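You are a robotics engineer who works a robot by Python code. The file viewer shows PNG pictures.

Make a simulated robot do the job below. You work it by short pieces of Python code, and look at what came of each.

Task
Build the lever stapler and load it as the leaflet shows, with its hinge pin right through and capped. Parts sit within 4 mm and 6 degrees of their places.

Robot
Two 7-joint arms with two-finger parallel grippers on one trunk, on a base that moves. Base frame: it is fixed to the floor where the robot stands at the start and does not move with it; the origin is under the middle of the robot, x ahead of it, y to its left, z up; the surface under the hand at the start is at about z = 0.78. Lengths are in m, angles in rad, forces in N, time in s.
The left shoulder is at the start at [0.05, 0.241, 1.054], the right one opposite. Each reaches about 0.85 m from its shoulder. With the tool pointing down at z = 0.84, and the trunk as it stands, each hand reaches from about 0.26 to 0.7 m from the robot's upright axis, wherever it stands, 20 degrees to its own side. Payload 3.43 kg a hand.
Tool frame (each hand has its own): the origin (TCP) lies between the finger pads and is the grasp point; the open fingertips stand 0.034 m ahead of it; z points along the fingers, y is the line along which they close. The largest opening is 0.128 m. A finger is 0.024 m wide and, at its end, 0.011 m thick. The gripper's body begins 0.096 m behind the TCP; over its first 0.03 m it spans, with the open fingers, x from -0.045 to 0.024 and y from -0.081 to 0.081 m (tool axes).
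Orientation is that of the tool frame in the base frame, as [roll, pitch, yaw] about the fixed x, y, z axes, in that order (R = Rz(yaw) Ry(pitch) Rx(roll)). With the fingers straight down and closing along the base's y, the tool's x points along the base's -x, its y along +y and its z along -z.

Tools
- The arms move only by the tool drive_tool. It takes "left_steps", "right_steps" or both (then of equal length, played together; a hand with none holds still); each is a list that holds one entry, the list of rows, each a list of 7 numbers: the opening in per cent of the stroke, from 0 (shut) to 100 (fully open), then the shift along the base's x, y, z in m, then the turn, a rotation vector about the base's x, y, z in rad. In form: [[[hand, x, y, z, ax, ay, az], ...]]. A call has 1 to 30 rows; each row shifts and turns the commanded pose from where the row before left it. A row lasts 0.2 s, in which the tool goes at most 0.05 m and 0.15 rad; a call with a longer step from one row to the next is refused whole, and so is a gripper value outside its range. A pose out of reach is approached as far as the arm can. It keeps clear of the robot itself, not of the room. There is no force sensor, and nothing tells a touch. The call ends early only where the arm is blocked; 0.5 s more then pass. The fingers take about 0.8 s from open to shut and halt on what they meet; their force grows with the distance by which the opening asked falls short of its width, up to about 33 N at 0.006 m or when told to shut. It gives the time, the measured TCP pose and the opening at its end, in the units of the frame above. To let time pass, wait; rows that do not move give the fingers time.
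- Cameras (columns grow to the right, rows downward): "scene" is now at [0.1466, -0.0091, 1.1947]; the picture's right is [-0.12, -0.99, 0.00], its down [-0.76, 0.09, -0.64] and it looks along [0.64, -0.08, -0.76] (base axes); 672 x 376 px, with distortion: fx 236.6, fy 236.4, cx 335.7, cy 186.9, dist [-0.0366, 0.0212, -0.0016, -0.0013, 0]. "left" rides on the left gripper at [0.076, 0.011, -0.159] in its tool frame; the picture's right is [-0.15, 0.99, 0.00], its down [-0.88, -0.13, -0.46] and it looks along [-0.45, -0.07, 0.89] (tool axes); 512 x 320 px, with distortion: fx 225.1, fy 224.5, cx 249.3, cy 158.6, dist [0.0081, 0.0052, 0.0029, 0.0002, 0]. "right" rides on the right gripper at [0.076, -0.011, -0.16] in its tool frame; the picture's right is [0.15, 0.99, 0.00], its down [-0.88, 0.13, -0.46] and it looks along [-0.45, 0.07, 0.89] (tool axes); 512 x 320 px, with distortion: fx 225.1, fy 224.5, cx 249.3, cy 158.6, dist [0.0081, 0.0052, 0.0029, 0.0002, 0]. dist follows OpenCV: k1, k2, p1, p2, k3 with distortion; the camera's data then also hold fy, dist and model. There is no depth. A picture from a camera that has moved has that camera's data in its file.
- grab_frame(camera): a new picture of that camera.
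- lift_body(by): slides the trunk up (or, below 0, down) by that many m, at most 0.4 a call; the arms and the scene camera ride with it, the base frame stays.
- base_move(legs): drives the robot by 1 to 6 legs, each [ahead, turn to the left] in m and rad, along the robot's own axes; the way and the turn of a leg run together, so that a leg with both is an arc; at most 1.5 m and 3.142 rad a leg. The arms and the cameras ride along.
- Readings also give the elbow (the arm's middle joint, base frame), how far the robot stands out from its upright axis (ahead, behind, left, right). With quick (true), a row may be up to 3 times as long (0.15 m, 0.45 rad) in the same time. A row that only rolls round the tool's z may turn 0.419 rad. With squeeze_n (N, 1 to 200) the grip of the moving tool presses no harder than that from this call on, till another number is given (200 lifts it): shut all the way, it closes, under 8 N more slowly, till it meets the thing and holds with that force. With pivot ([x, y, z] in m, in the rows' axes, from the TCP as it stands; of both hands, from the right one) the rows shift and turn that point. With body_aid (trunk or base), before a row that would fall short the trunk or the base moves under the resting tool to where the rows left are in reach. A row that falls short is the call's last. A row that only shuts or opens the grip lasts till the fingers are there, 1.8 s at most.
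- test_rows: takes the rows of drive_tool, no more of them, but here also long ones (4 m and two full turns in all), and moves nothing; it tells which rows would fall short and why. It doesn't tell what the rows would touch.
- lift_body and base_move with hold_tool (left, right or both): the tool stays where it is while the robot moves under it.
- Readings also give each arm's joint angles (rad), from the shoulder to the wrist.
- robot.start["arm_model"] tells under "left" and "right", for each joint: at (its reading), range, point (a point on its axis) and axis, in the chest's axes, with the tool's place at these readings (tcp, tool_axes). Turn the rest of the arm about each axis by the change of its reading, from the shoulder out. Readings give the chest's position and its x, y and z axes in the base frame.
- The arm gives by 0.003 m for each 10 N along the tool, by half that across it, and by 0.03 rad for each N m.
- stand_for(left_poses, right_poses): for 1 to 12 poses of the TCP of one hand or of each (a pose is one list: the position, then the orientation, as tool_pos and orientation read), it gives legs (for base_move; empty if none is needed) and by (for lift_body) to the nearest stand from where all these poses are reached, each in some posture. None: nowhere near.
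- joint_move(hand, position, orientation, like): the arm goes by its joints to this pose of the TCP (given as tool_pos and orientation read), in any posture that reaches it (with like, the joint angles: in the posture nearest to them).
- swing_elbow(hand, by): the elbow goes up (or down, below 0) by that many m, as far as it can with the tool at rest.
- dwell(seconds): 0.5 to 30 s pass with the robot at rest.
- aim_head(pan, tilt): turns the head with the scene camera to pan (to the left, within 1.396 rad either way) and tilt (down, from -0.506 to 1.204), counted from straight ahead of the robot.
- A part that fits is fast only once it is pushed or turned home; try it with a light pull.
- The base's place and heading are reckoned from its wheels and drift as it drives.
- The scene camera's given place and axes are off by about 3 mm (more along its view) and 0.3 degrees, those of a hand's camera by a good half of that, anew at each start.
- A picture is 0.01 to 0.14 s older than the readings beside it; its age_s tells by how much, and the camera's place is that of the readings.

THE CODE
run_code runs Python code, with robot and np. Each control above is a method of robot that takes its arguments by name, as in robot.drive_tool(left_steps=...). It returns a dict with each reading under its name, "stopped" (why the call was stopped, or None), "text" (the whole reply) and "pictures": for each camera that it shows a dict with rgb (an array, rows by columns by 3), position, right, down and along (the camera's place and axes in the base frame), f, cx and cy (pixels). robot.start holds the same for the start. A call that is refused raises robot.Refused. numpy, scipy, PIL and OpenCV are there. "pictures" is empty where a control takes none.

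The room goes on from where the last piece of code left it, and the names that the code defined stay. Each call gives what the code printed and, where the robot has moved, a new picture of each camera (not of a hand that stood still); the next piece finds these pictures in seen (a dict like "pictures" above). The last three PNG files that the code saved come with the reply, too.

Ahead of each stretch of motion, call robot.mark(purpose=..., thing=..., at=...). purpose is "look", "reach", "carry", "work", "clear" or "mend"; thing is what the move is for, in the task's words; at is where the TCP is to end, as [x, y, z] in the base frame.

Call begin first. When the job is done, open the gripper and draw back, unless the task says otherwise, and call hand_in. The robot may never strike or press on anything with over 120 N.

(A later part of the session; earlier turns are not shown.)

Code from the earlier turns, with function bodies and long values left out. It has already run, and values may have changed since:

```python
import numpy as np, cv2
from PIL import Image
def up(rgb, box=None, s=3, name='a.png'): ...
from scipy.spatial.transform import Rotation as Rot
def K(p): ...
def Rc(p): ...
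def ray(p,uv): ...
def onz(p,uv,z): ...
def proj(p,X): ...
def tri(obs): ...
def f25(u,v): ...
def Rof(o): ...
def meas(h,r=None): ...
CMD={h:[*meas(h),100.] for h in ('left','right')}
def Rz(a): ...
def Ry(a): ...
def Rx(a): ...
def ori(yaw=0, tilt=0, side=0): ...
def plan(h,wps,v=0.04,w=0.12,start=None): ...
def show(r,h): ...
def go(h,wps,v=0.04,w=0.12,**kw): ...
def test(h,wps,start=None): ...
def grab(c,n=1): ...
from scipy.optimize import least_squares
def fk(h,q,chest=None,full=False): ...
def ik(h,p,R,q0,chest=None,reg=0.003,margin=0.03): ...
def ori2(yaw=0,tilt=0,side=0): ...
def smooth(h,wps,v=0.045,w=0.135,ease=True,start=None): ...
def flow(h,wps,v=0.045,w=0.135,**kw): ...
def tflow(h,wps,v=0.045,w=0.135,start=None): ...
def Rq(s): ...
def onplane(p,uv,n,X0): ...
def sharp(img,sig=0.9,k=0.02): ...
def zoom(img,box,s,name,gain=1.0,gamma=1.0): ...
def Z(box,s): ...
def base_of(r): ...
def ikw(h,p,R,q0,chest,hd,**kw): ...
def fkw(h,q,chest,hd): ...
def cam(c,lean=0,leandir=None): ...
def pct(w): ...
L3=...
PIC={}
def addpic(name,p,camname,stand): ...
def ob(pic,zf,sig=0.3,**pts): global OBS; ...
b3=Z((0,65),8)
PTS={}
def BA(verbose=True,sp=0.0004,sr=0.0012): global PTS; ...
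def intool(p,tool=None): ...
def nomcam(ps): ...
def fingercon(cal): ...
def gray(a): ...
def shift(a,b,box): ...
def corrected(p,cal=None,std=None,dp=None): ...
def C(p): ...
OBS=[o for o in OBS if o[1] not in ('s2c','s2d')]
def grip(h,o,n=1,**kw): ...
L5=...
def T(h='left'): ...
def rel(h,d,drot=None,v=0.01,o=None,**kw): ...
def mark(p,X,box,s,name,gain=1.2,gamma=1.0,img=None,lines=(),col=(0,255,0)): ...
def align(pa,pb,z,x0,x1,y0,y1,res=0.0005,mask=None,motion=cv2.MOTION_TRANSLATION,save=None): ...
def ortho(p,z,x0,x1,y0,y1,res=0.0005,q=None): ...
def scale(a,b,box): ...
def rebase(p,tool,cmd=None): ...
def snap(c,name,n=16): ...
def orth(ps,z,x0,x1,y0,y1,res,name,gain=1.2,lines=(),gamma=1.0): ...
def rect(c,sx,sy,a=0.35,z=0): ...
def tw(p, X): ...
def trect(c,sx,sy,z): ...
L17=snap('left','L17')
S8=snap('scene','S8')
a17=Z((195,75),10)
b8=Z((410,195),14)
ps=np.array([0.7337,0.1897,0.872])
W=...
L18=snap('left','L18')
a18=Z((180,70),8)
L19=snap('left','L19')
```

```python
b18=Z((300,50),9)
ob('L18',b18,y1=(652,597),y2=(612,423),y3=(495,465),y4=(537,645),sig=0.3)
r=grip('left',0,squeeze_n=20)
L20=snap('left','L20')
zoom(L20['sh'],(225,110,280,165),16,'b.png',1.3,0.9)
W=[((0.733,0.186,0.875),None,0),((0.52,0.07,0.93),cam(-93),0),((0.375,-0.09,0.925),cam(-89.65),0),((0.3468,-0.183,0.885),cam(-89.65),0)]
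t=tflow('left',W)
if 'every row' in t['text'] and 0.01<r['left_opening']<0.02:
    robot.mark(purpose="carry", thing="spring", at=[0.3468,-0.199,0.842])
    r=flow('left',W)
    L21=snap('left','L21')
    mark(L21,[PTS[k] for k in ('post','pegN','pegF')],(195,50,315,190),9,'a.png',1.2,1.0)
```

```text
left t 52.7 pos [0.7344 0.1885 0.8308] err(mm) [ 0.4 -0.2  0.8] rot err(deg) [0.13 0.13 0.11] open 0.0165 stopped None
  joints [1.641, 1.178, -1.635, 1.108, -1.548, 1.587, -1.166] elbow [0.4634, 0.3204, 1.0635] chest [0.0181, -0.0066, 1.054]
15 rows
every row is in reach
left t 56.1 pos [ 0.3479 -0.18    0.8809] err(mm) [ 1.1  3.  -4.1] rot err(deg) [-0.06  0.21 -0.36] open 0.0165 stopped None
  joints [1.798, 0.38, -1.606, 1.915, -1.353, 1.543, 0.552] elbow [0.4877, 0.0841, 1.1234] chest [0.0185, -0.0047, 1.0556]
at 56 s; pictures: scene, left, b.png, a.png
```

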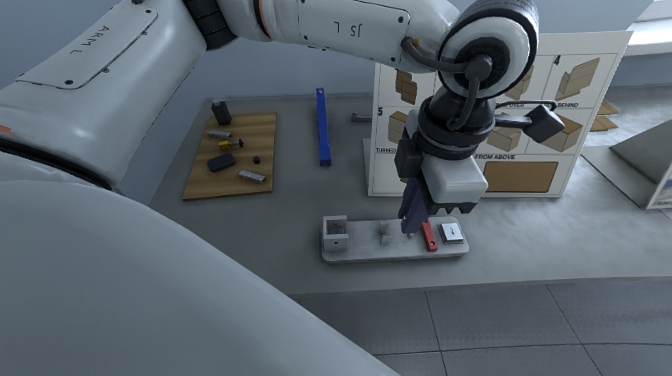

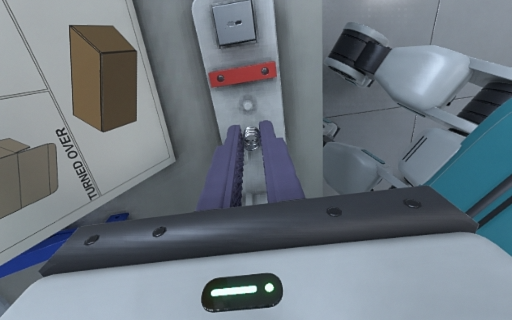

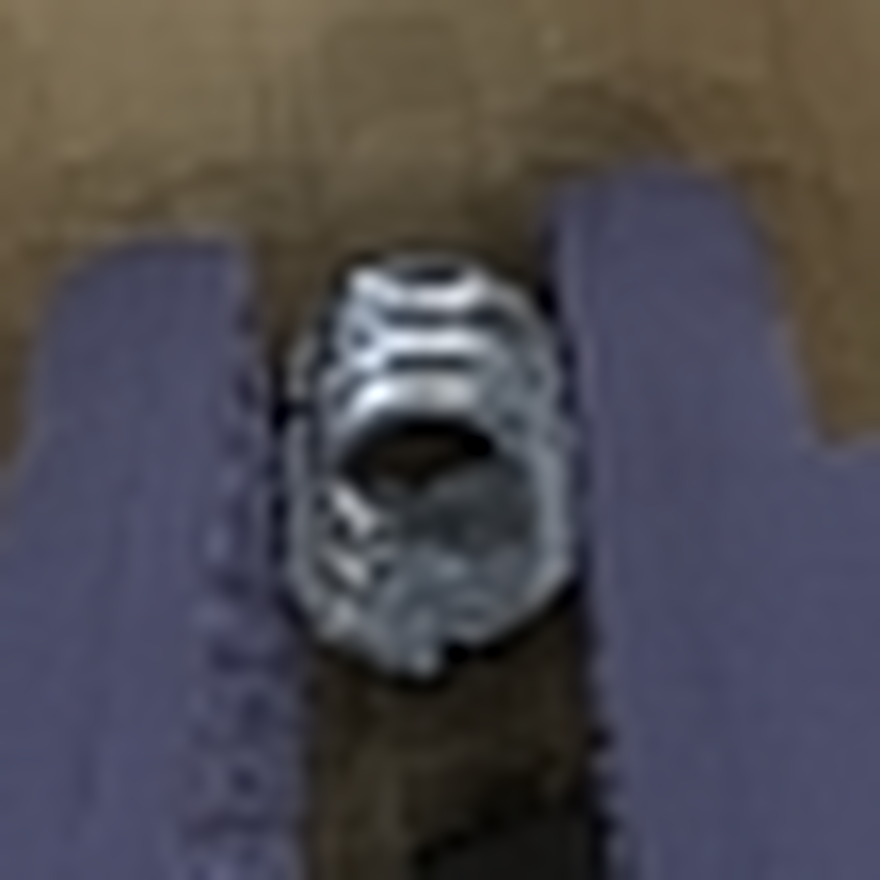

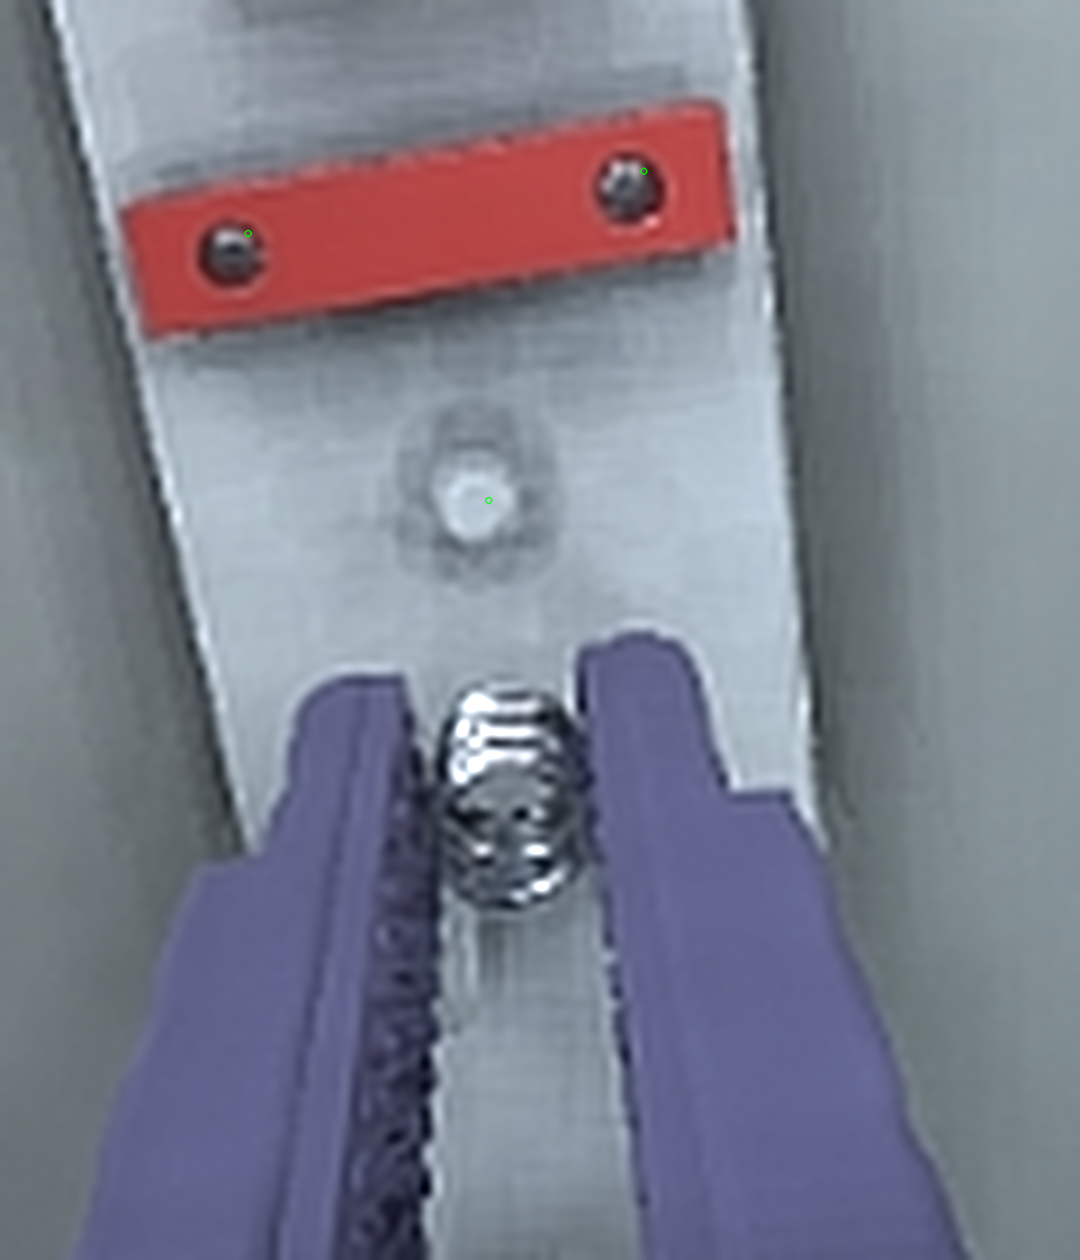

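```python
z20=Z((225,110),16); a21=Z((195,50),9)
print('bottom near',onz(T(),z20(420,252),0.0440),'top far',onz(T(),z20(432,672),0.0220),'sides',onz(T(),z20(285,540),0.022),onz(T(),z20(578,520),0.022))
ob('L21',a21,post=(473,497),rF=(231,252),rN=(629,188),sig=0.25)
ob('L17',a17,post=(657,1113),rF=(420,903),rN=(812,853),sig=0.3)
ob('S8',b8,rF=(218,360),rN=(318,670),sig=0.3)
b5s=Z((315,205),9)
ob('S5',b5s,rF=(994,146),rN=(1056,346),holeN=(187,341),blk_bn=(78,308),blk_bf=(72,106),blk_ff=(287,95),blk_fn=(305,293),sig=0.35)
def locate(p,sp=0.0012,sr=0.002,extra=()):
    use=[(PTS[o[1]],o[2],o[3]) for o in OBS if o[0]==p['name'] and o[1] in PTS]+list(extra)
    X=np.array([u[0] for u in use]);uv=np.array([u[1] for u in use]);sg=np.array([u[2] for u in use])
    f=lambda dp:np.r_[((proj(corrected(p,dp=dp),X)-uv)/sg[:,None]).ravel(),dp/np.r_[[sp]*3,[sr]*3]]
    s=least_squares(f,np.zeros(6),x_scale=0.001); p['dp']=s.x
    print(p['name'],'dp',np.round(s.x[:3]*1000,2),np.round(np.degrees(s.x[3:]),2),'res',np.round(proj(C(p),X)-uv,2).tolist())
    if 'tool' in p: print('  true TCP',p['tool'][0]+s.x[:3],'cmd',None if p.get('cmd') is None else p['cmd'][0],'t2',p.get('t2'))
def TT(p):
    t,R=p['tool']; dp=p.get('dp',np.zeros(6)); return t+dp[:3],Rot.from_rotvec(dp[3:]).as_matrix()@R
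def tw(p,X):
    t,R=TT(p); return (np.atleast_2d(X)@R.T)+t
BA(verbose=['post','rF','rN','pegN','pegF','blk_bn','blk_bf','blk_fn','blk_ff','holeN','holeF','pinh','spr','y1','y2','y3','y4','s2a','s2b','s2c','s2d','s1a','s1b','s1c','s1d'],sp=0.001,sr=0.002)
print(TT(L21)[0],CMD['left'][0],L21['t2'])
```

```text
bottom near [0.0059 0.0009 0.044 ] top far [-0.0112 -0.0011  0.022 ] sides [-0.002 -0.008  0.022] [-0.0032  0.0082  0.022 ]
left [-0.82  1.42 -1.  ] [-0.23 -0.11  0.11] sd [0.49 0.61 0.94] [0.12 0.09 0.08]
right [-1.15 -1.03  2.27] [ 0.02 -0.06  0.02] sd [1.22 1.2  1.74] [0.15 0.15 0.14]
scene [ 5.7  -0.32  3.  ] [-0.01 -0.12  0.04] sd [1.32 1.37 1.25] [0.16 0.14 0.13]
stands {0: array([-0.0002,  0.    , -0.0002]), 1: array([0., 0., 0.])}
L1 rms 0.22 worst post [-0.01  0.8 ] dp [ 0.06 -0.05 -0.06] [ 0.05 -0.04 -0.01]
L11 rms 0.22 worst s2a [ 0.17 -0.51] dp [ 0.28  0.3  -0.58] [-0.02 -0.   -0.14]
L17 rms 0.16 worst post [-0.28 -0.16] dp [ 0.27 -0.21 -0.28] [-0.01 -0.01 -0.01]
L18 rms 0.2 worst y3 [0.11 0.51] dp [-0.51  1.1   0.67] [ 0.01 -0.01  0.04]
L2 rms 0.29 worst an2 [0.01 0.92] dp [-0.24  0.49 -0.68] [-0.05  0.01 -0.01]
L21 rms 0.14 worst post [0.22 0.17] dp [-1.33  0.07  0.66] [-0.    0.02  0.01]
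L3 rms 0.18 worst y2 [0.18 0.55] dp [ 0.79 -0.61 -0.42] [0.04 0.02 0.04]
L4 rms 0.09 worst s1d [0.09 0.18] dp [-0.03 -0.18  0.01] [-0.02 -0.02  0.03]
L5 rms 0.15 worst blk_fn [ 0.32 -0.13] dp [ 0.42 -0.18  0.51] [ 0.04 -0.01 -0.01]
L6 rms 0.11 worst blk_fn [-0.31 -0.04] dp [ 0.03 -0.29  0.61] [-0.03  0.02 -0.02]
R0 rms 0.26 worst blk_bf [-0.56 -0.29] dp [-0.02 -0.12 -0.15] [-0.01  0.   -0.  ]
R1 rms 0.33 worst post [ 0.64 -0.07] dp [ 0.06  0.26 -0.18] [-0.01  0.   -0.01]
S2 rms 0.19 worst pegN [0.43 0.11] dp [-0.11 -0.09  0.5 ] [0.02 0.01 0.02]
S3 rms 0.25 worst an1 [-0.72  0.2 ] dp [-0.13 -0.23  0.15] [-0.03 -0.01 -0.01]
S5 rms 0.22 worst blk_ff [-0.29 -0.24] dp [ 0.31 -0.29 -0.54] [ 0.01 -0.01  0.01]
S8 rms 0.14 worst rF [0.13 0.15] dp [-0.01  0.15 -0.19] [ 0.02  0.01 -0.  ]
pegN [ 324.9 -230.9  804.8] [0.6 0.6 1.3]
pegF [ 369.  -231.   804.1] [0.5 0.6 1.4]
post [ 346.8 -199.1  810.5] [0.5 0.5 1.2]
blk_bn [324.3 -41.6 846.1] [0.5 0.6 1.1]
blk_bf [366.8 -41.2 845.7] [0.5 0.6 1.1]
blk_fn [324.8 -81.5 846.2] [0.5 0.6 1.1]
blk_ff [367.1 -81.1 846.2] [0.5 0.6 1.1]
holeN [323.  -61.2 833.6] [0.7 0.7 1.6]
y1 [608.8 215.7 803.1] [0.6 0.7 1.4]
y2 [612.8 193.7 803.5] [0.6 0.7 1.3]
y3 [625.2 196.2 803.2] [0.6 0.7 1.3]
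y4 [621.6 218.4 802.7] [0.6 0.7 1.3]
s1a [515.  148.2 799.6] [0.6 0.6 1.8]
s1b [492.3  91.9 798.1] [0.6 0.6 1.7]
s1c [504.3  87.4 798. ] [0.6 0.6 1.7]
s1d [527.1 143.1 799.4] [0.6 0.6 1.9]
spr [733.7 189.4 808.4] [0.8 0.8 1.4]
s2a [650.3 202.5 798.6] [0.6 0.7 1.3]
s2b [662.6 199.2 798.9] [0.7 0.7 1.3]
holeF [367.8 -63.5 832.3] [0.5 0.9 1.4]
pinh [727.6 233.4 853.3] [0.8 0.9 1.4]
s2c [677.8 258.4 799.1] [0.7 0.9 1.5]
s2d [665.5 261.6 799.4] [0.7 0.9 1.5]
rF [ 369.3 -229.6  809.3] [0.6 0.6 1.5]
rN [ 325.3 -229.7  809. ] [0.6 0.6 1.5]
[ 0.3466 -0.1799  0.8816] [ 0.3468 -0.183   0.885 ] [ 0.3463 -0.1812  0.8835]
at 56 s; pictures: none, as the robot has not moved
```

```python
r=go('left',[((0.3468,-0.2017,0.870),None,0,0.012),((0.3468,-0.2022,0.861),None,0,0.005)])
L22=snap('left','L22'); S9=snap('scene','S9')
mark(L22,[PTS[k] for k in ('post','rN','rF')],(195,70,315,180),10,'a.png',1.2,1.0)
mark(S9,[PTS[k] for k in ('post','rN','rF')],(375,195,455,265),14,'b.png',1.4,1.0)
```

```text
left t 57.2 pos [ 0.3466 -0.2011  0.8585] err(mm) [-0.2  1.1 -2.5] rot err(deg) [-0.06  0.21 -0.48] open 0.0165 stopped None
  joints [1.754, 0.323, -1.639, 1.85, -1.405, 1.51, 0.538] elbow [0.4856, 0.0702, 1.1072] chest [0.0185, -0.0048, 1.0556]
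at 57 s; pictures: scene, left, a.png, b.png
```

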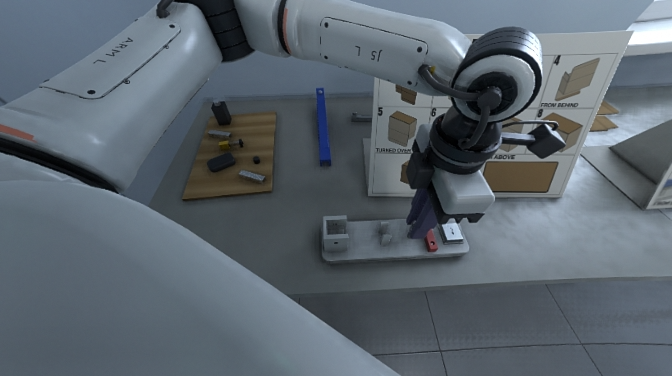

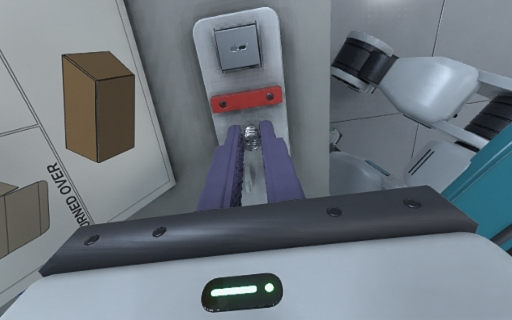

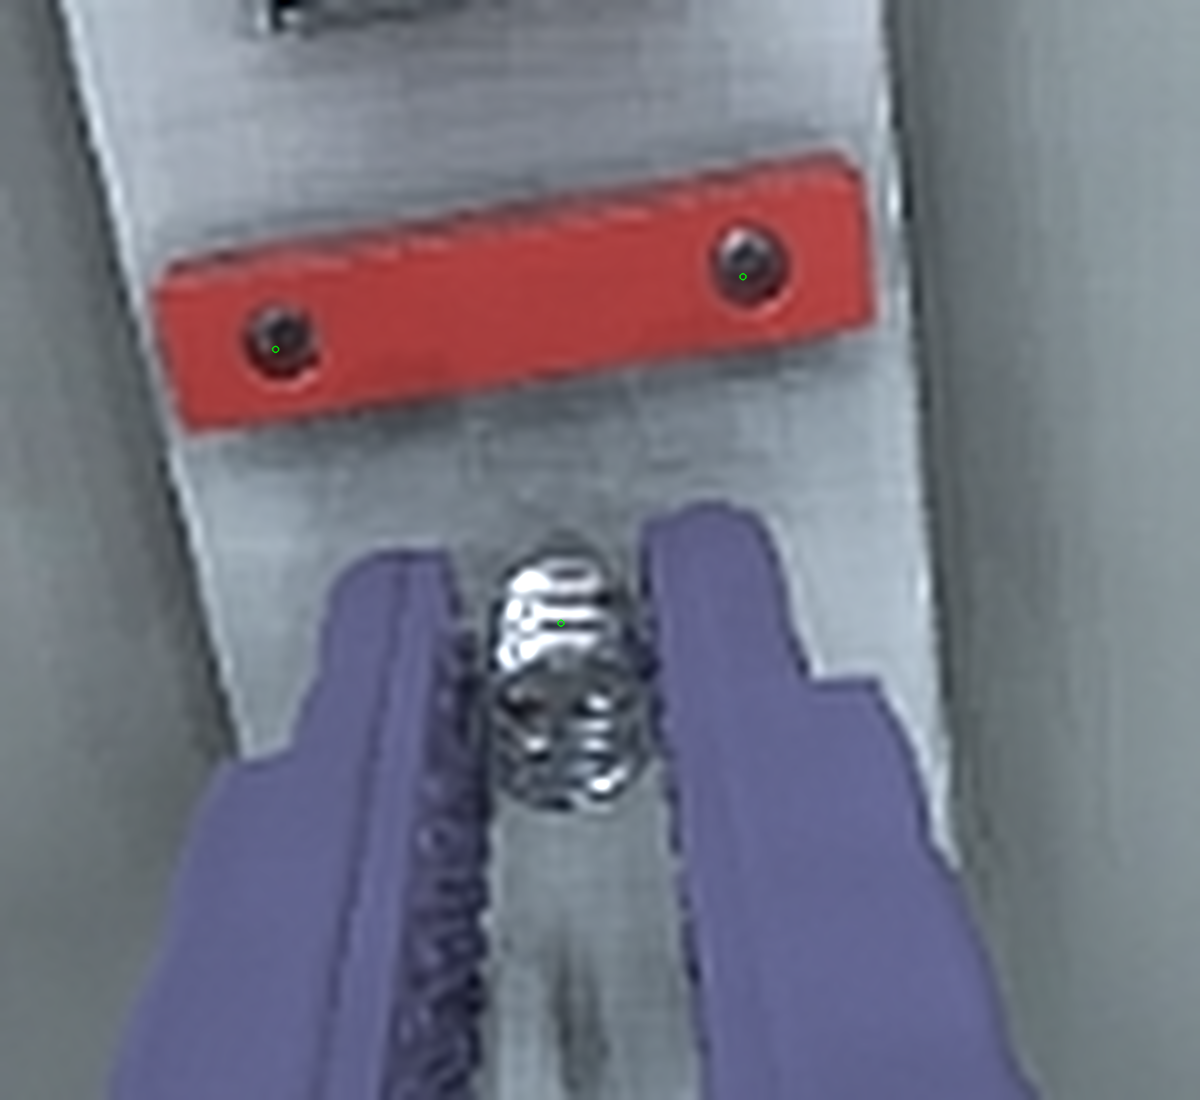

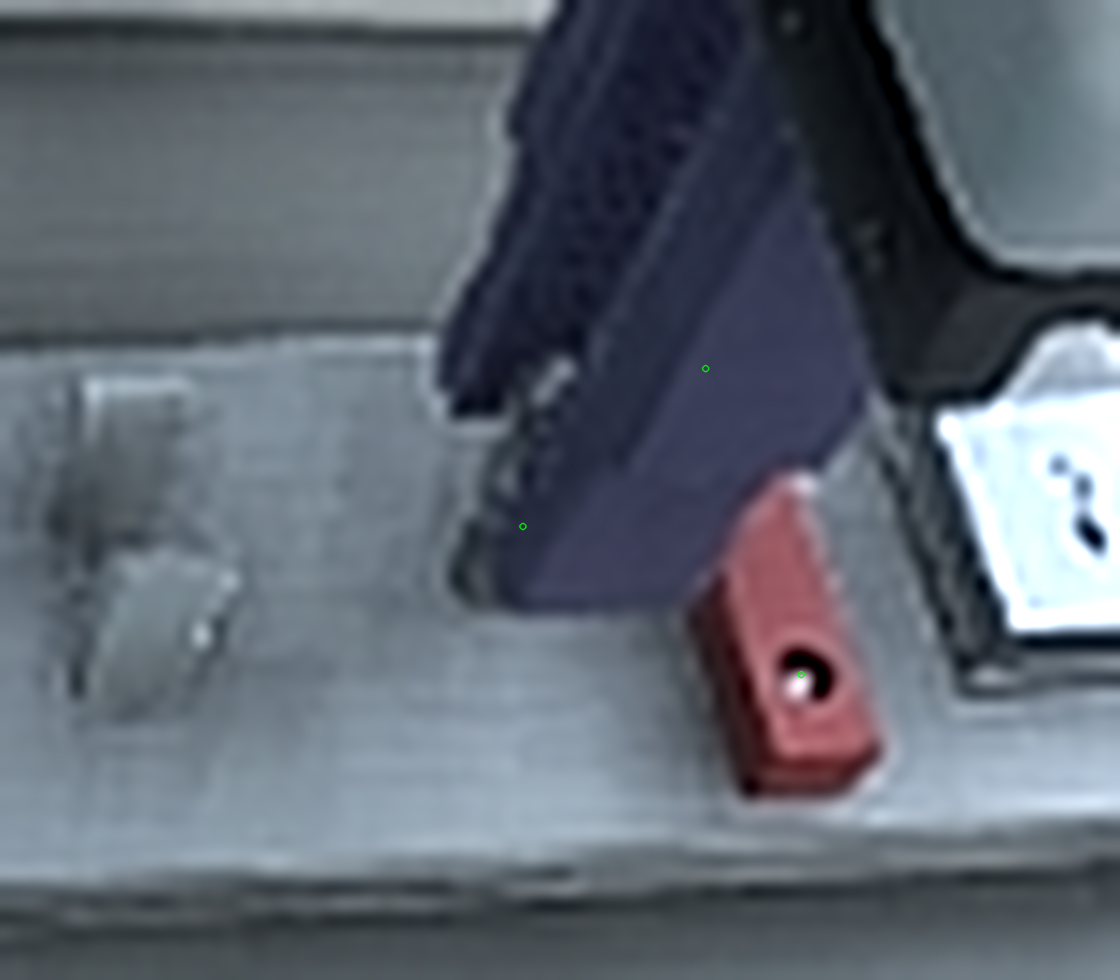

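```python
a22=Z((195,70),10)
ob('L22',a22,rF=(282,343),rN=(751,267),sig=0.2); locate(L22)
sp_=tw(L22,[-0.0026,0,0.0445])[0]; d=PTS['post']-sp_; print('spring bottom',sp_,'to go',d)
c0=CMD['left'][0].copy(); dd=np.array([d[0],d[1],0])
r=go('left',[(c0+dd+[0,0,-0.001],None,0,0.003),(c0+dd+[0,0,-0.011],None,0,0.0034)])
L23=snap('left','L23')
mark(L23,[PTS[k] for k in ('post','rN','rF')],(195,70,315,180),10,'a.png',1.2,1.0)
```

```text
L22 dp [ 0.83  0.62 -0.19] [ 0.01  0.   -0.03] res [[0.01, -0.13], [-0.03, 0.15]]
  true TCP [ 0.3474 -0.2005  0.8583] cmd [ 0.3468 -0.2022  0.861 ] t2 [ 0.3483 -0.2021  0.8598]
spring bottom [ 0.3473 -0.198   0.8138] to go [-0.0005 -0.0011 -0.0033]
left t 58.2 pos [ 0.3461 -0.2021  0.8525] err(mm) [-0.2  1.2  2.5] rot err(deg) [-0.06  0.21 -0.36] open 0.0165 stopped None
  joints [1.742, 0.318, -1.649, 1.847, -1.419, 1.501, 0.541] elbow [0.4838, 0.0656, 1.1061] chest [0.0181, -0.0045, 1.0558]
at 58 s; pictures: scene, left, a.png
```

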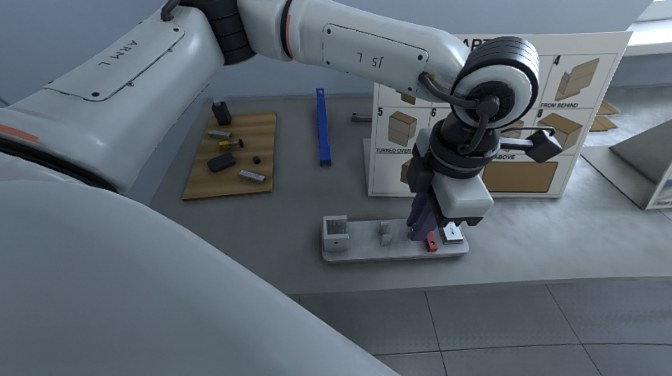

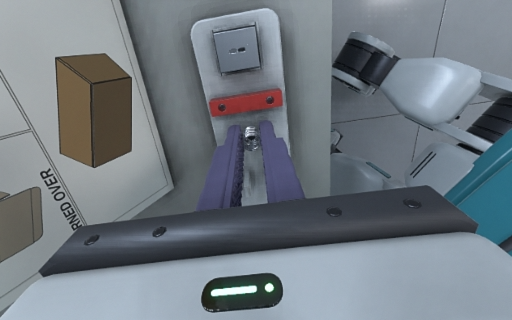

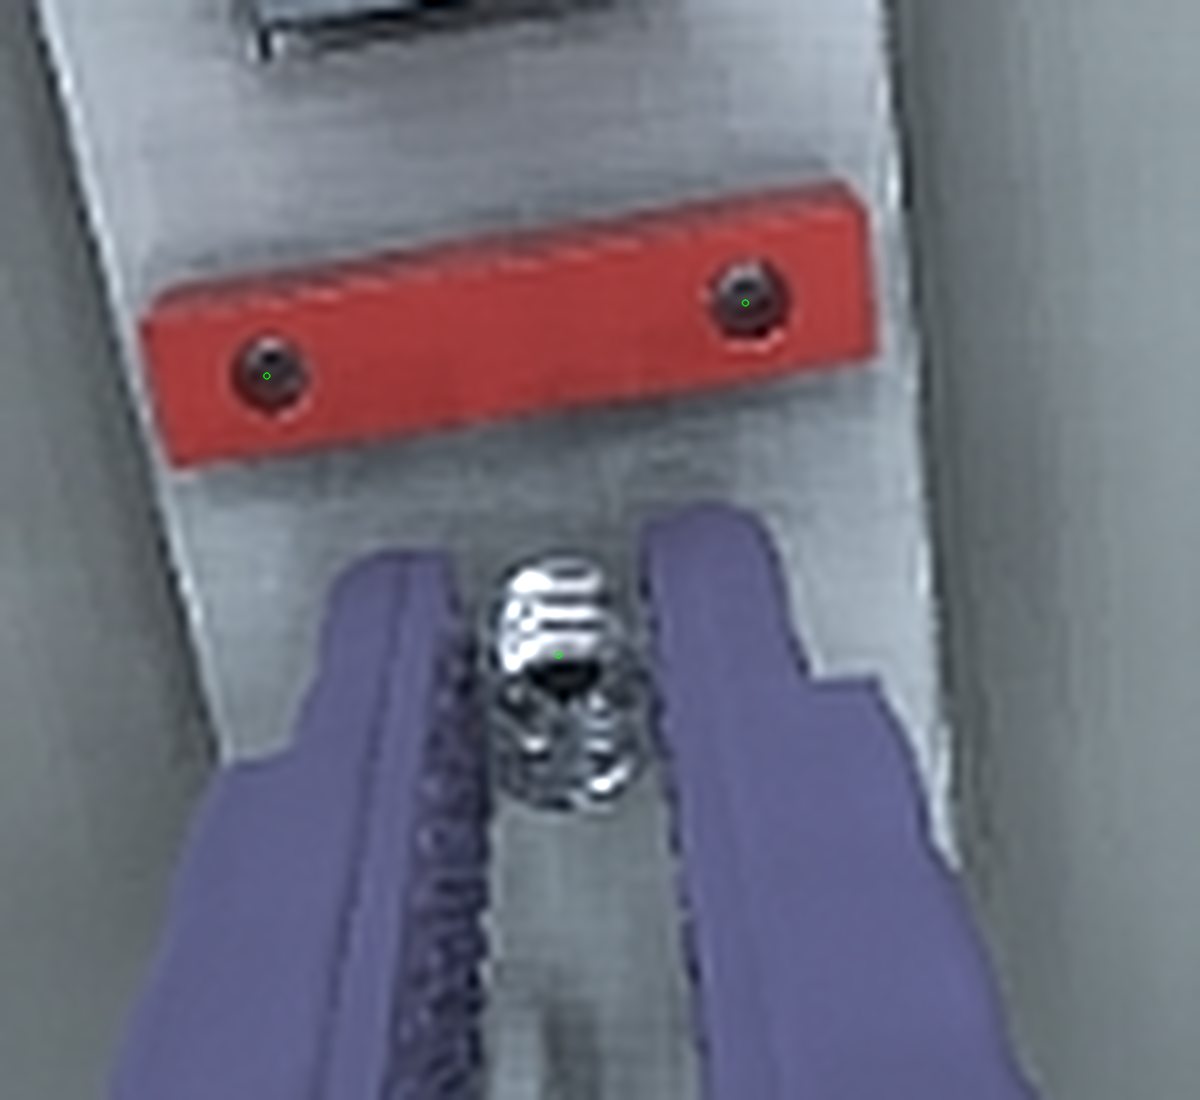

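```python
ob('L23',a22,rF=(271,374),rN=(749,297),sig=0.2); locate(L23)
print('spring bottom',tw(L23,[-0.0026,0,0.0445])[0]-PTS['post'])
th=np.linspace(0,2*np.pi,33)
def ring(c,r): return np.array(c)+np.c_[r*np.cos(th),r*np.sin(th),0*th]
L23=PIC['L23']; L23['sh']=sharp(grab('left',32)['avg'],0.6,0.03)
bx=(232,116,272,158)
a=zoom(L23['sh'],bx,20,'a.png',1.5,0.8)
b=mark(L23,[],bx,20,'a.png',1.5,0.8,lines=[(ring(PTS['post'],0.005),(0,255,0)),(tw(L23,ring([-0.0026,0,0.0445],0.0085)),(255,0,0)),(tw(L23,ring([-0.0026,0,0.0215],0.0085)),(255,255,0))])
Image.fromarray(np.hstack([a,b])).save('a.png')
S10=snap('scene','S10',32)
a=zoom(S10['sh'],(398,215,433,250),22,'b.png',1.8,0.9);b=zoom(S9['sh'],(398,215,433,250),22,'b.png',1.8,0.9)
Image.fromarray(np.hstack([b,a])).save('b.png')
a=zoom(L21['sh'],(235,92,262,118),26,'c.png',1.1,1.4);b=zoom(L5['sh'],(263,99,290,125),26,'c.png',1.1,1.4)
Image.fromarray(np.hstack([b,a])).save('c.png')
```

```text
L23 dp [0.46 0.22 0.12] [ 0.    0.01 -0.05] res [[-0.04, -0.17], [0.03, 0.18]]
  true TCP [ 0.3466 -0.2019  0.8526] cmd [ 0.3463 -0.2033  0.85  ] t2 [ 0.3481 -0.2023  0.8529]
spring bottom [-0.0003 -0.0003 -0.0023]
at 58 s; pictures: a.png, b.png, c.png
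```

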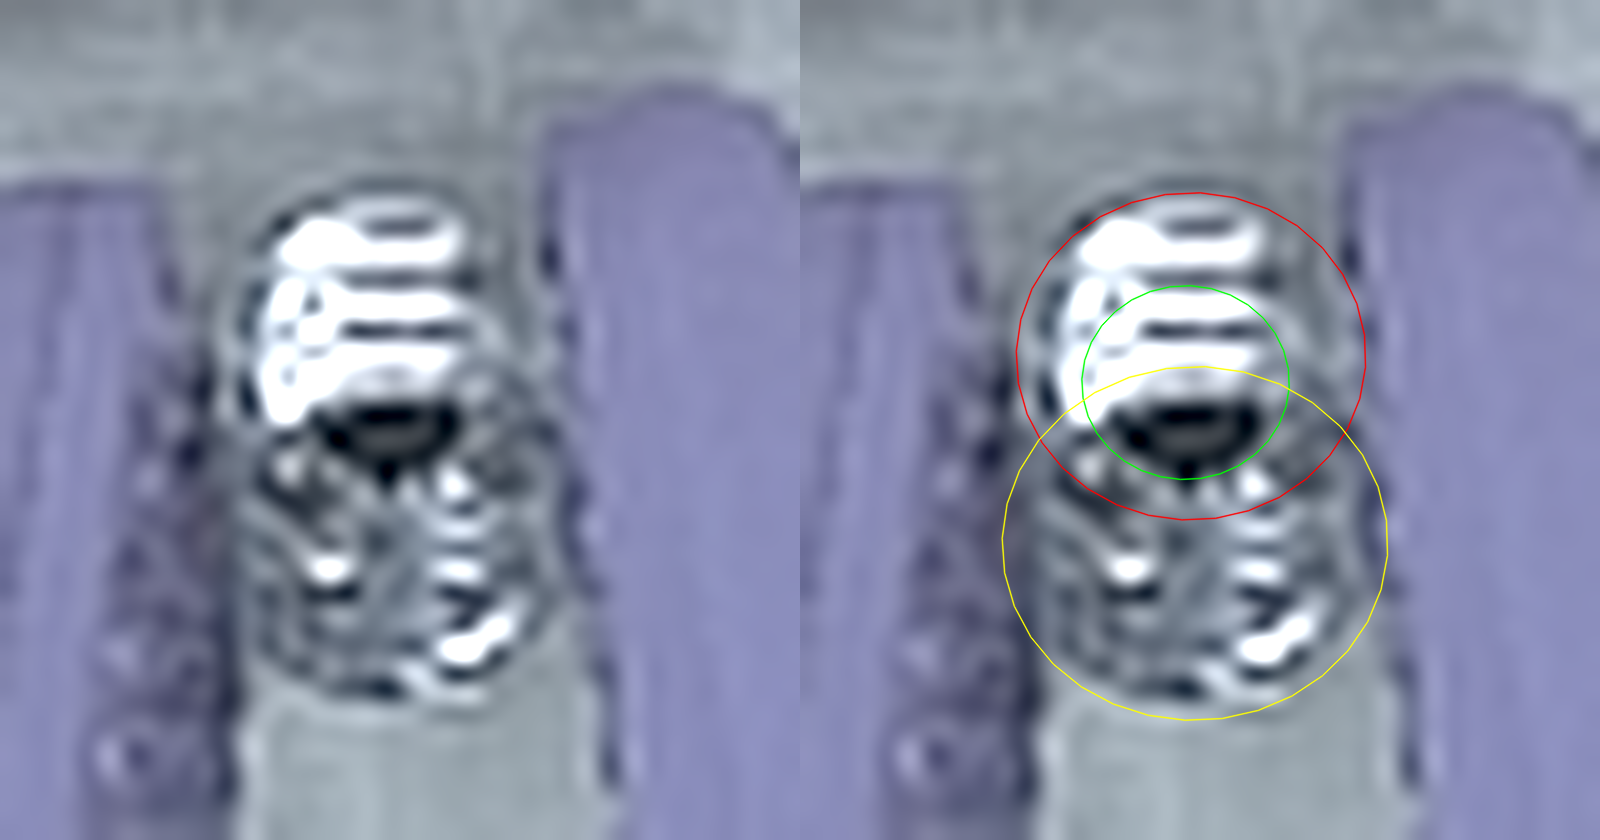

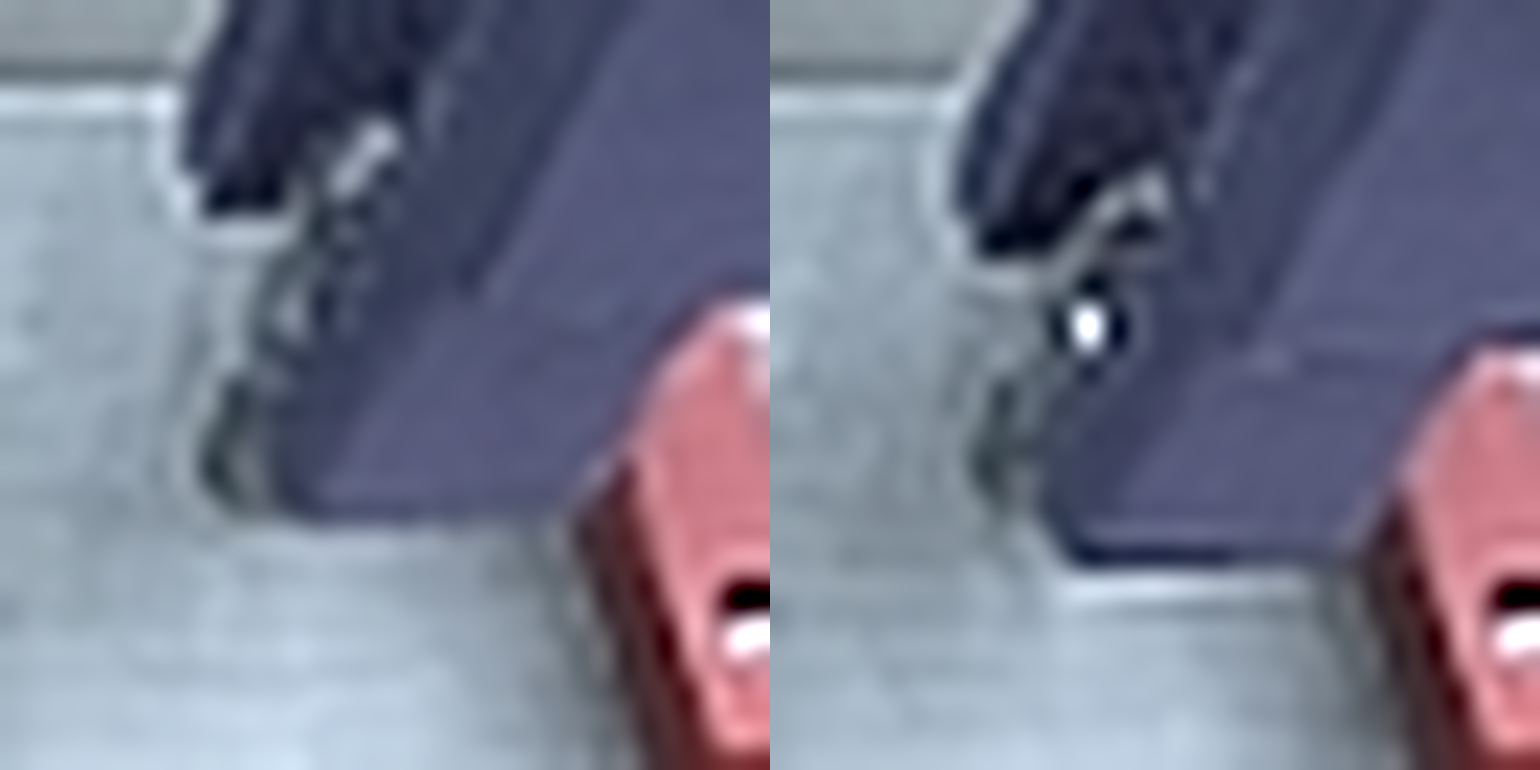

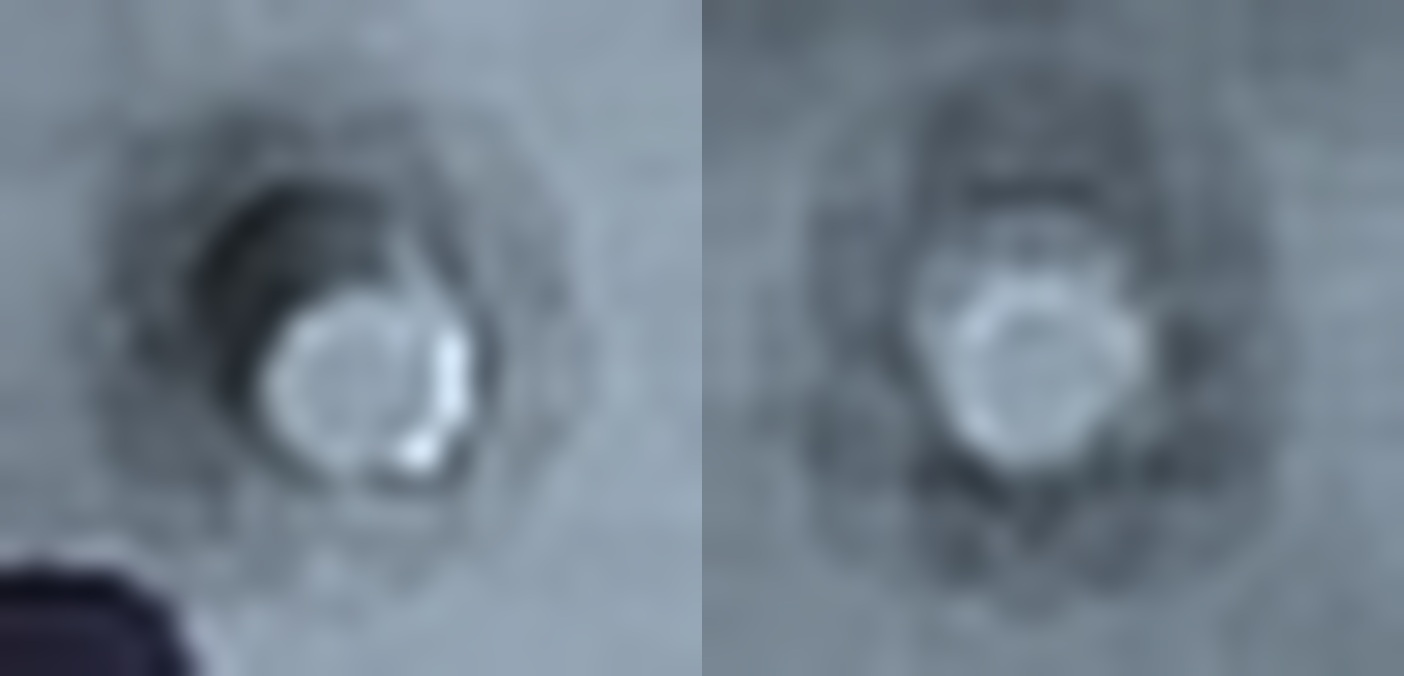

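```python
c0=CMD['left'][0].copy()
r=go('left',[(c0+[0.0003,0.0010,0.001],None,0,0.003),(c0+[0.0003,0.0010,-0.002],None,0,0.002)])
L24=snap('left','L24')
mark(L24,[PTS[k] for k in ('post','rN','rF')],(195,70,315,180),10,'a.png',1.2,1.0)
```

```text
left t 58.9 pos [ 0.3462 -0.2021  0.8524] err(mm) [-0.4  0.2  4.4] rot err(deg) [-0.23  0.15 -0.42] open 0.0165 stopped None
  joints [1.742, 0.321, -1.648, 1.848, -1.419, 1.497, 0.539] elbow [0.4867, 0.0666, 1.1046] chest [0.018, -0.0058, 1.0562]
at 59 s; pictures: scene, a.png
```

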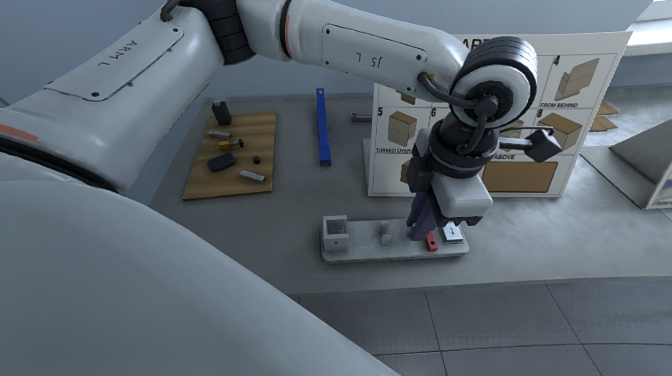

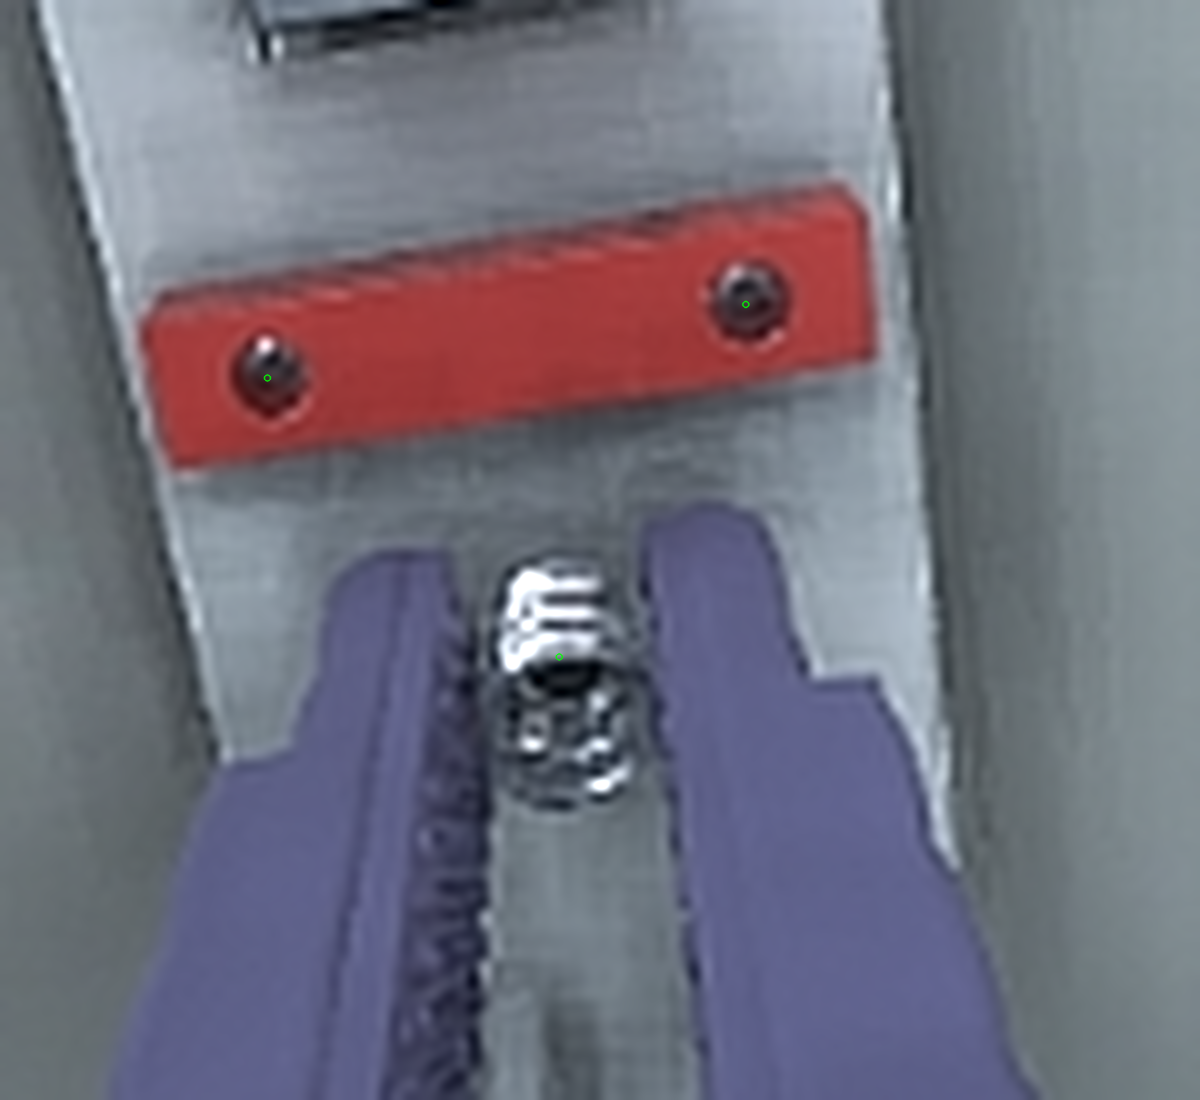

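```python
robot.mark(purpose="mend", thing="spring", at=[0.3468,-0.201,0.854])
r=rel('left',[0,0,0.0075],v=0.004)
L25=snap('left','L25',24)
def auto(p,ref,names,half=7,sig=0.2,z=None):
    """track points of picture ref into p by aligning orthophoto patches"""
    for n in names:
        X=PTS[n]; w=half*0.001
        try: d,_,cc=align(ref,p,X[2],X[0]-w,X[0]+w,X[1]-w,X[1]+w,res=0.00025)
        except cv2.error: print(n,'lost'); continue
        uv=proj(C(p),X+np.r_[d,0])[0]; ob(p['name'],lambda u,v:(u,v),sig=sig,**{n:tuple(uv)})
        if cc<0.85: print(n,'cc',cc)
auto(L25,L23,['rF','rN']); locate(L25)
print('spring bottom',tw(L25,[-0.002,0,0.0445])[0]-PTS['post'])
a=zoom(L25['sh'],bx,20,'a.png',1.5,0.8)
b=mark(L25,[],bx,20,'a.png',1.5,0.8,lines=[(ring(PTS['post'],0.0037),(0,255,0)),(tw(L25,ring([-0.002,0,0.0445],0.008)),(255,0,0)),(tw(L25,ring([-0.002,0,0.0215],0.008)),(255,255,0))])
Image.fromarray(np.hstack([a,b])).save('a.png')
```

```text
left t 59.7 pos [ 0.346  -0.2017  0.8542] err(mm) [-0.6  0.6 -1.3] rot err(deg) [-0.12  0.21 -0.36] open 0.0165 stopped None
  joints [1.745, 0.321, -1.644, 1.848, -1.414, 1.504, 0.539] elbow [0.4854, 0.0665, 1.1056] chest [0.0185, -0.0057, 1.0556]
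rF cc 0.8097003410600121
rN cc 0.7438249512989211
L25 dp [ 0.62  0.67 -0.24] [ 0.01  0.01 -0.05] res [[0.01, -0.19], [-0.03, 0.2]]
  true TCP [ 0.3471 -0.2013  0.8543] cmd [ 0.3466 -0.2023  0.8555] t2 [ 0.347  -0.2025  0.8544]
spring bottom [ 0.0001 -0.0004 -0.0007]
at 60 s; pictures: scene, a.png
```

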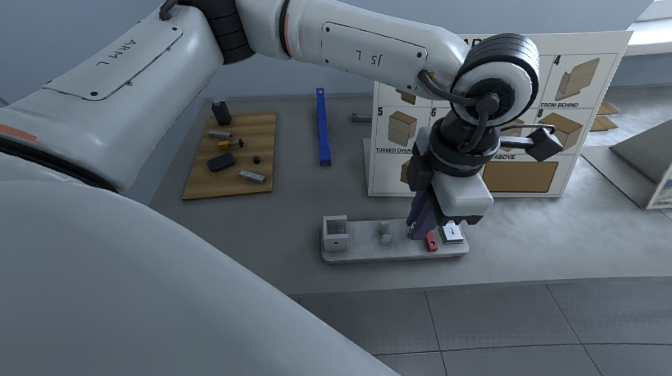

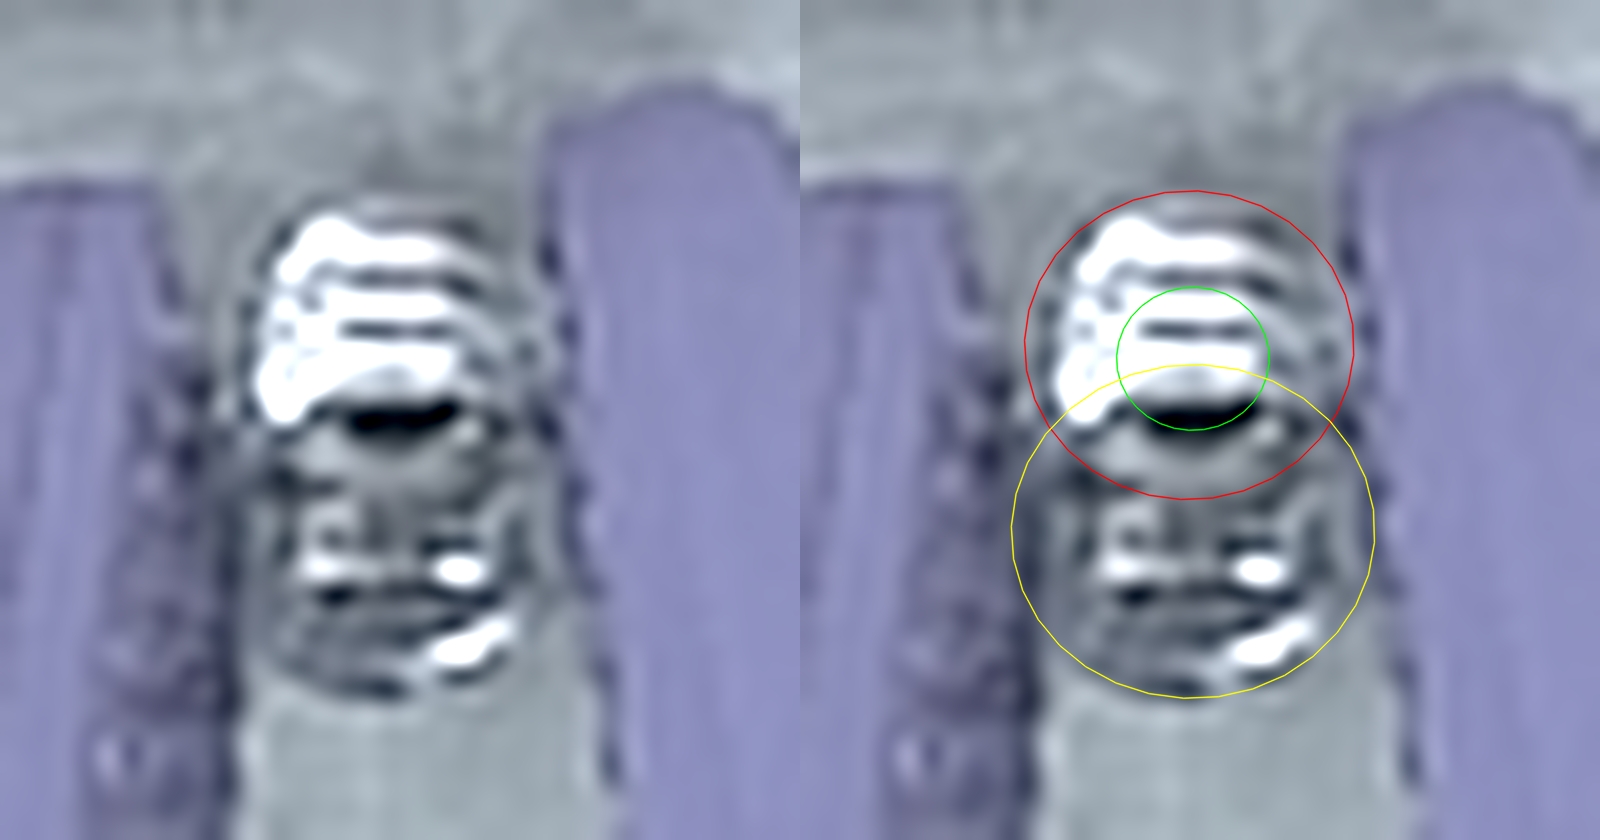

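```python
c0=CMD['left'][0].copy()
r=go('left',[(c0+[0,0.0009,0.0],None,0,0.003),(c0+[0,0.0009,-0.006],None,0,0.002)])
L26=snap('left','L26',24)
auto(L26,L23,['rF','rN']); locate(L26)
print('spring bottom',tw(L26,[-0.002,0,0.0445])[0]-PTS['post'])
a=zoom(L26['sh'],bx,20,'a.png',1.5,0.8)
b=mark(L26,[],bx,20,'a.png',1.5,0.8,lines=[(ring(PTS['post'],0.0037),(0,255,0)),(tw(L26,ring([-0.002,0,0.0445],0.008)),(255,0,0)),(tw(L26,ring([-0.002,0,0.0215],0.008)),(255,255,0))])
Image.fromarray(np.hstack([a,b])).save('a.png')
```

```text
left t 60.8 pos [ 0.3477 -0.1995  0.8492] err(mm) [ 1.1  1.9 -0.3] rot err(deg) [-0.12  0.21 -0.36] open 0.0165 stopped None
  joints [1.735, 0.325, -1.655, 1.857, -1.428, 1.496, 0.543] elbow [0.4871, 0.0672, 1.1044] chest [0.0186, -0.0057, 1.0557]
rF cc 0.7421920158029948
rN cc 0.7703276075271409
L26 dp [ 0.09  0.87 -0.32] [ 0.01  0.   -0.02] res [[0.05, -0.08], [-0.05, 0.09]]
  true TCP [ 0.3474 -0.1996  0.8487] cmd [ 0.3466 -0.2014  0.8495] t2 [ 0.3472 -0.2002  0.8491]
spring bottom [ 0.0005  0.0014 -0.0063]
at 61 s; pictures: scene, left, a.png
```

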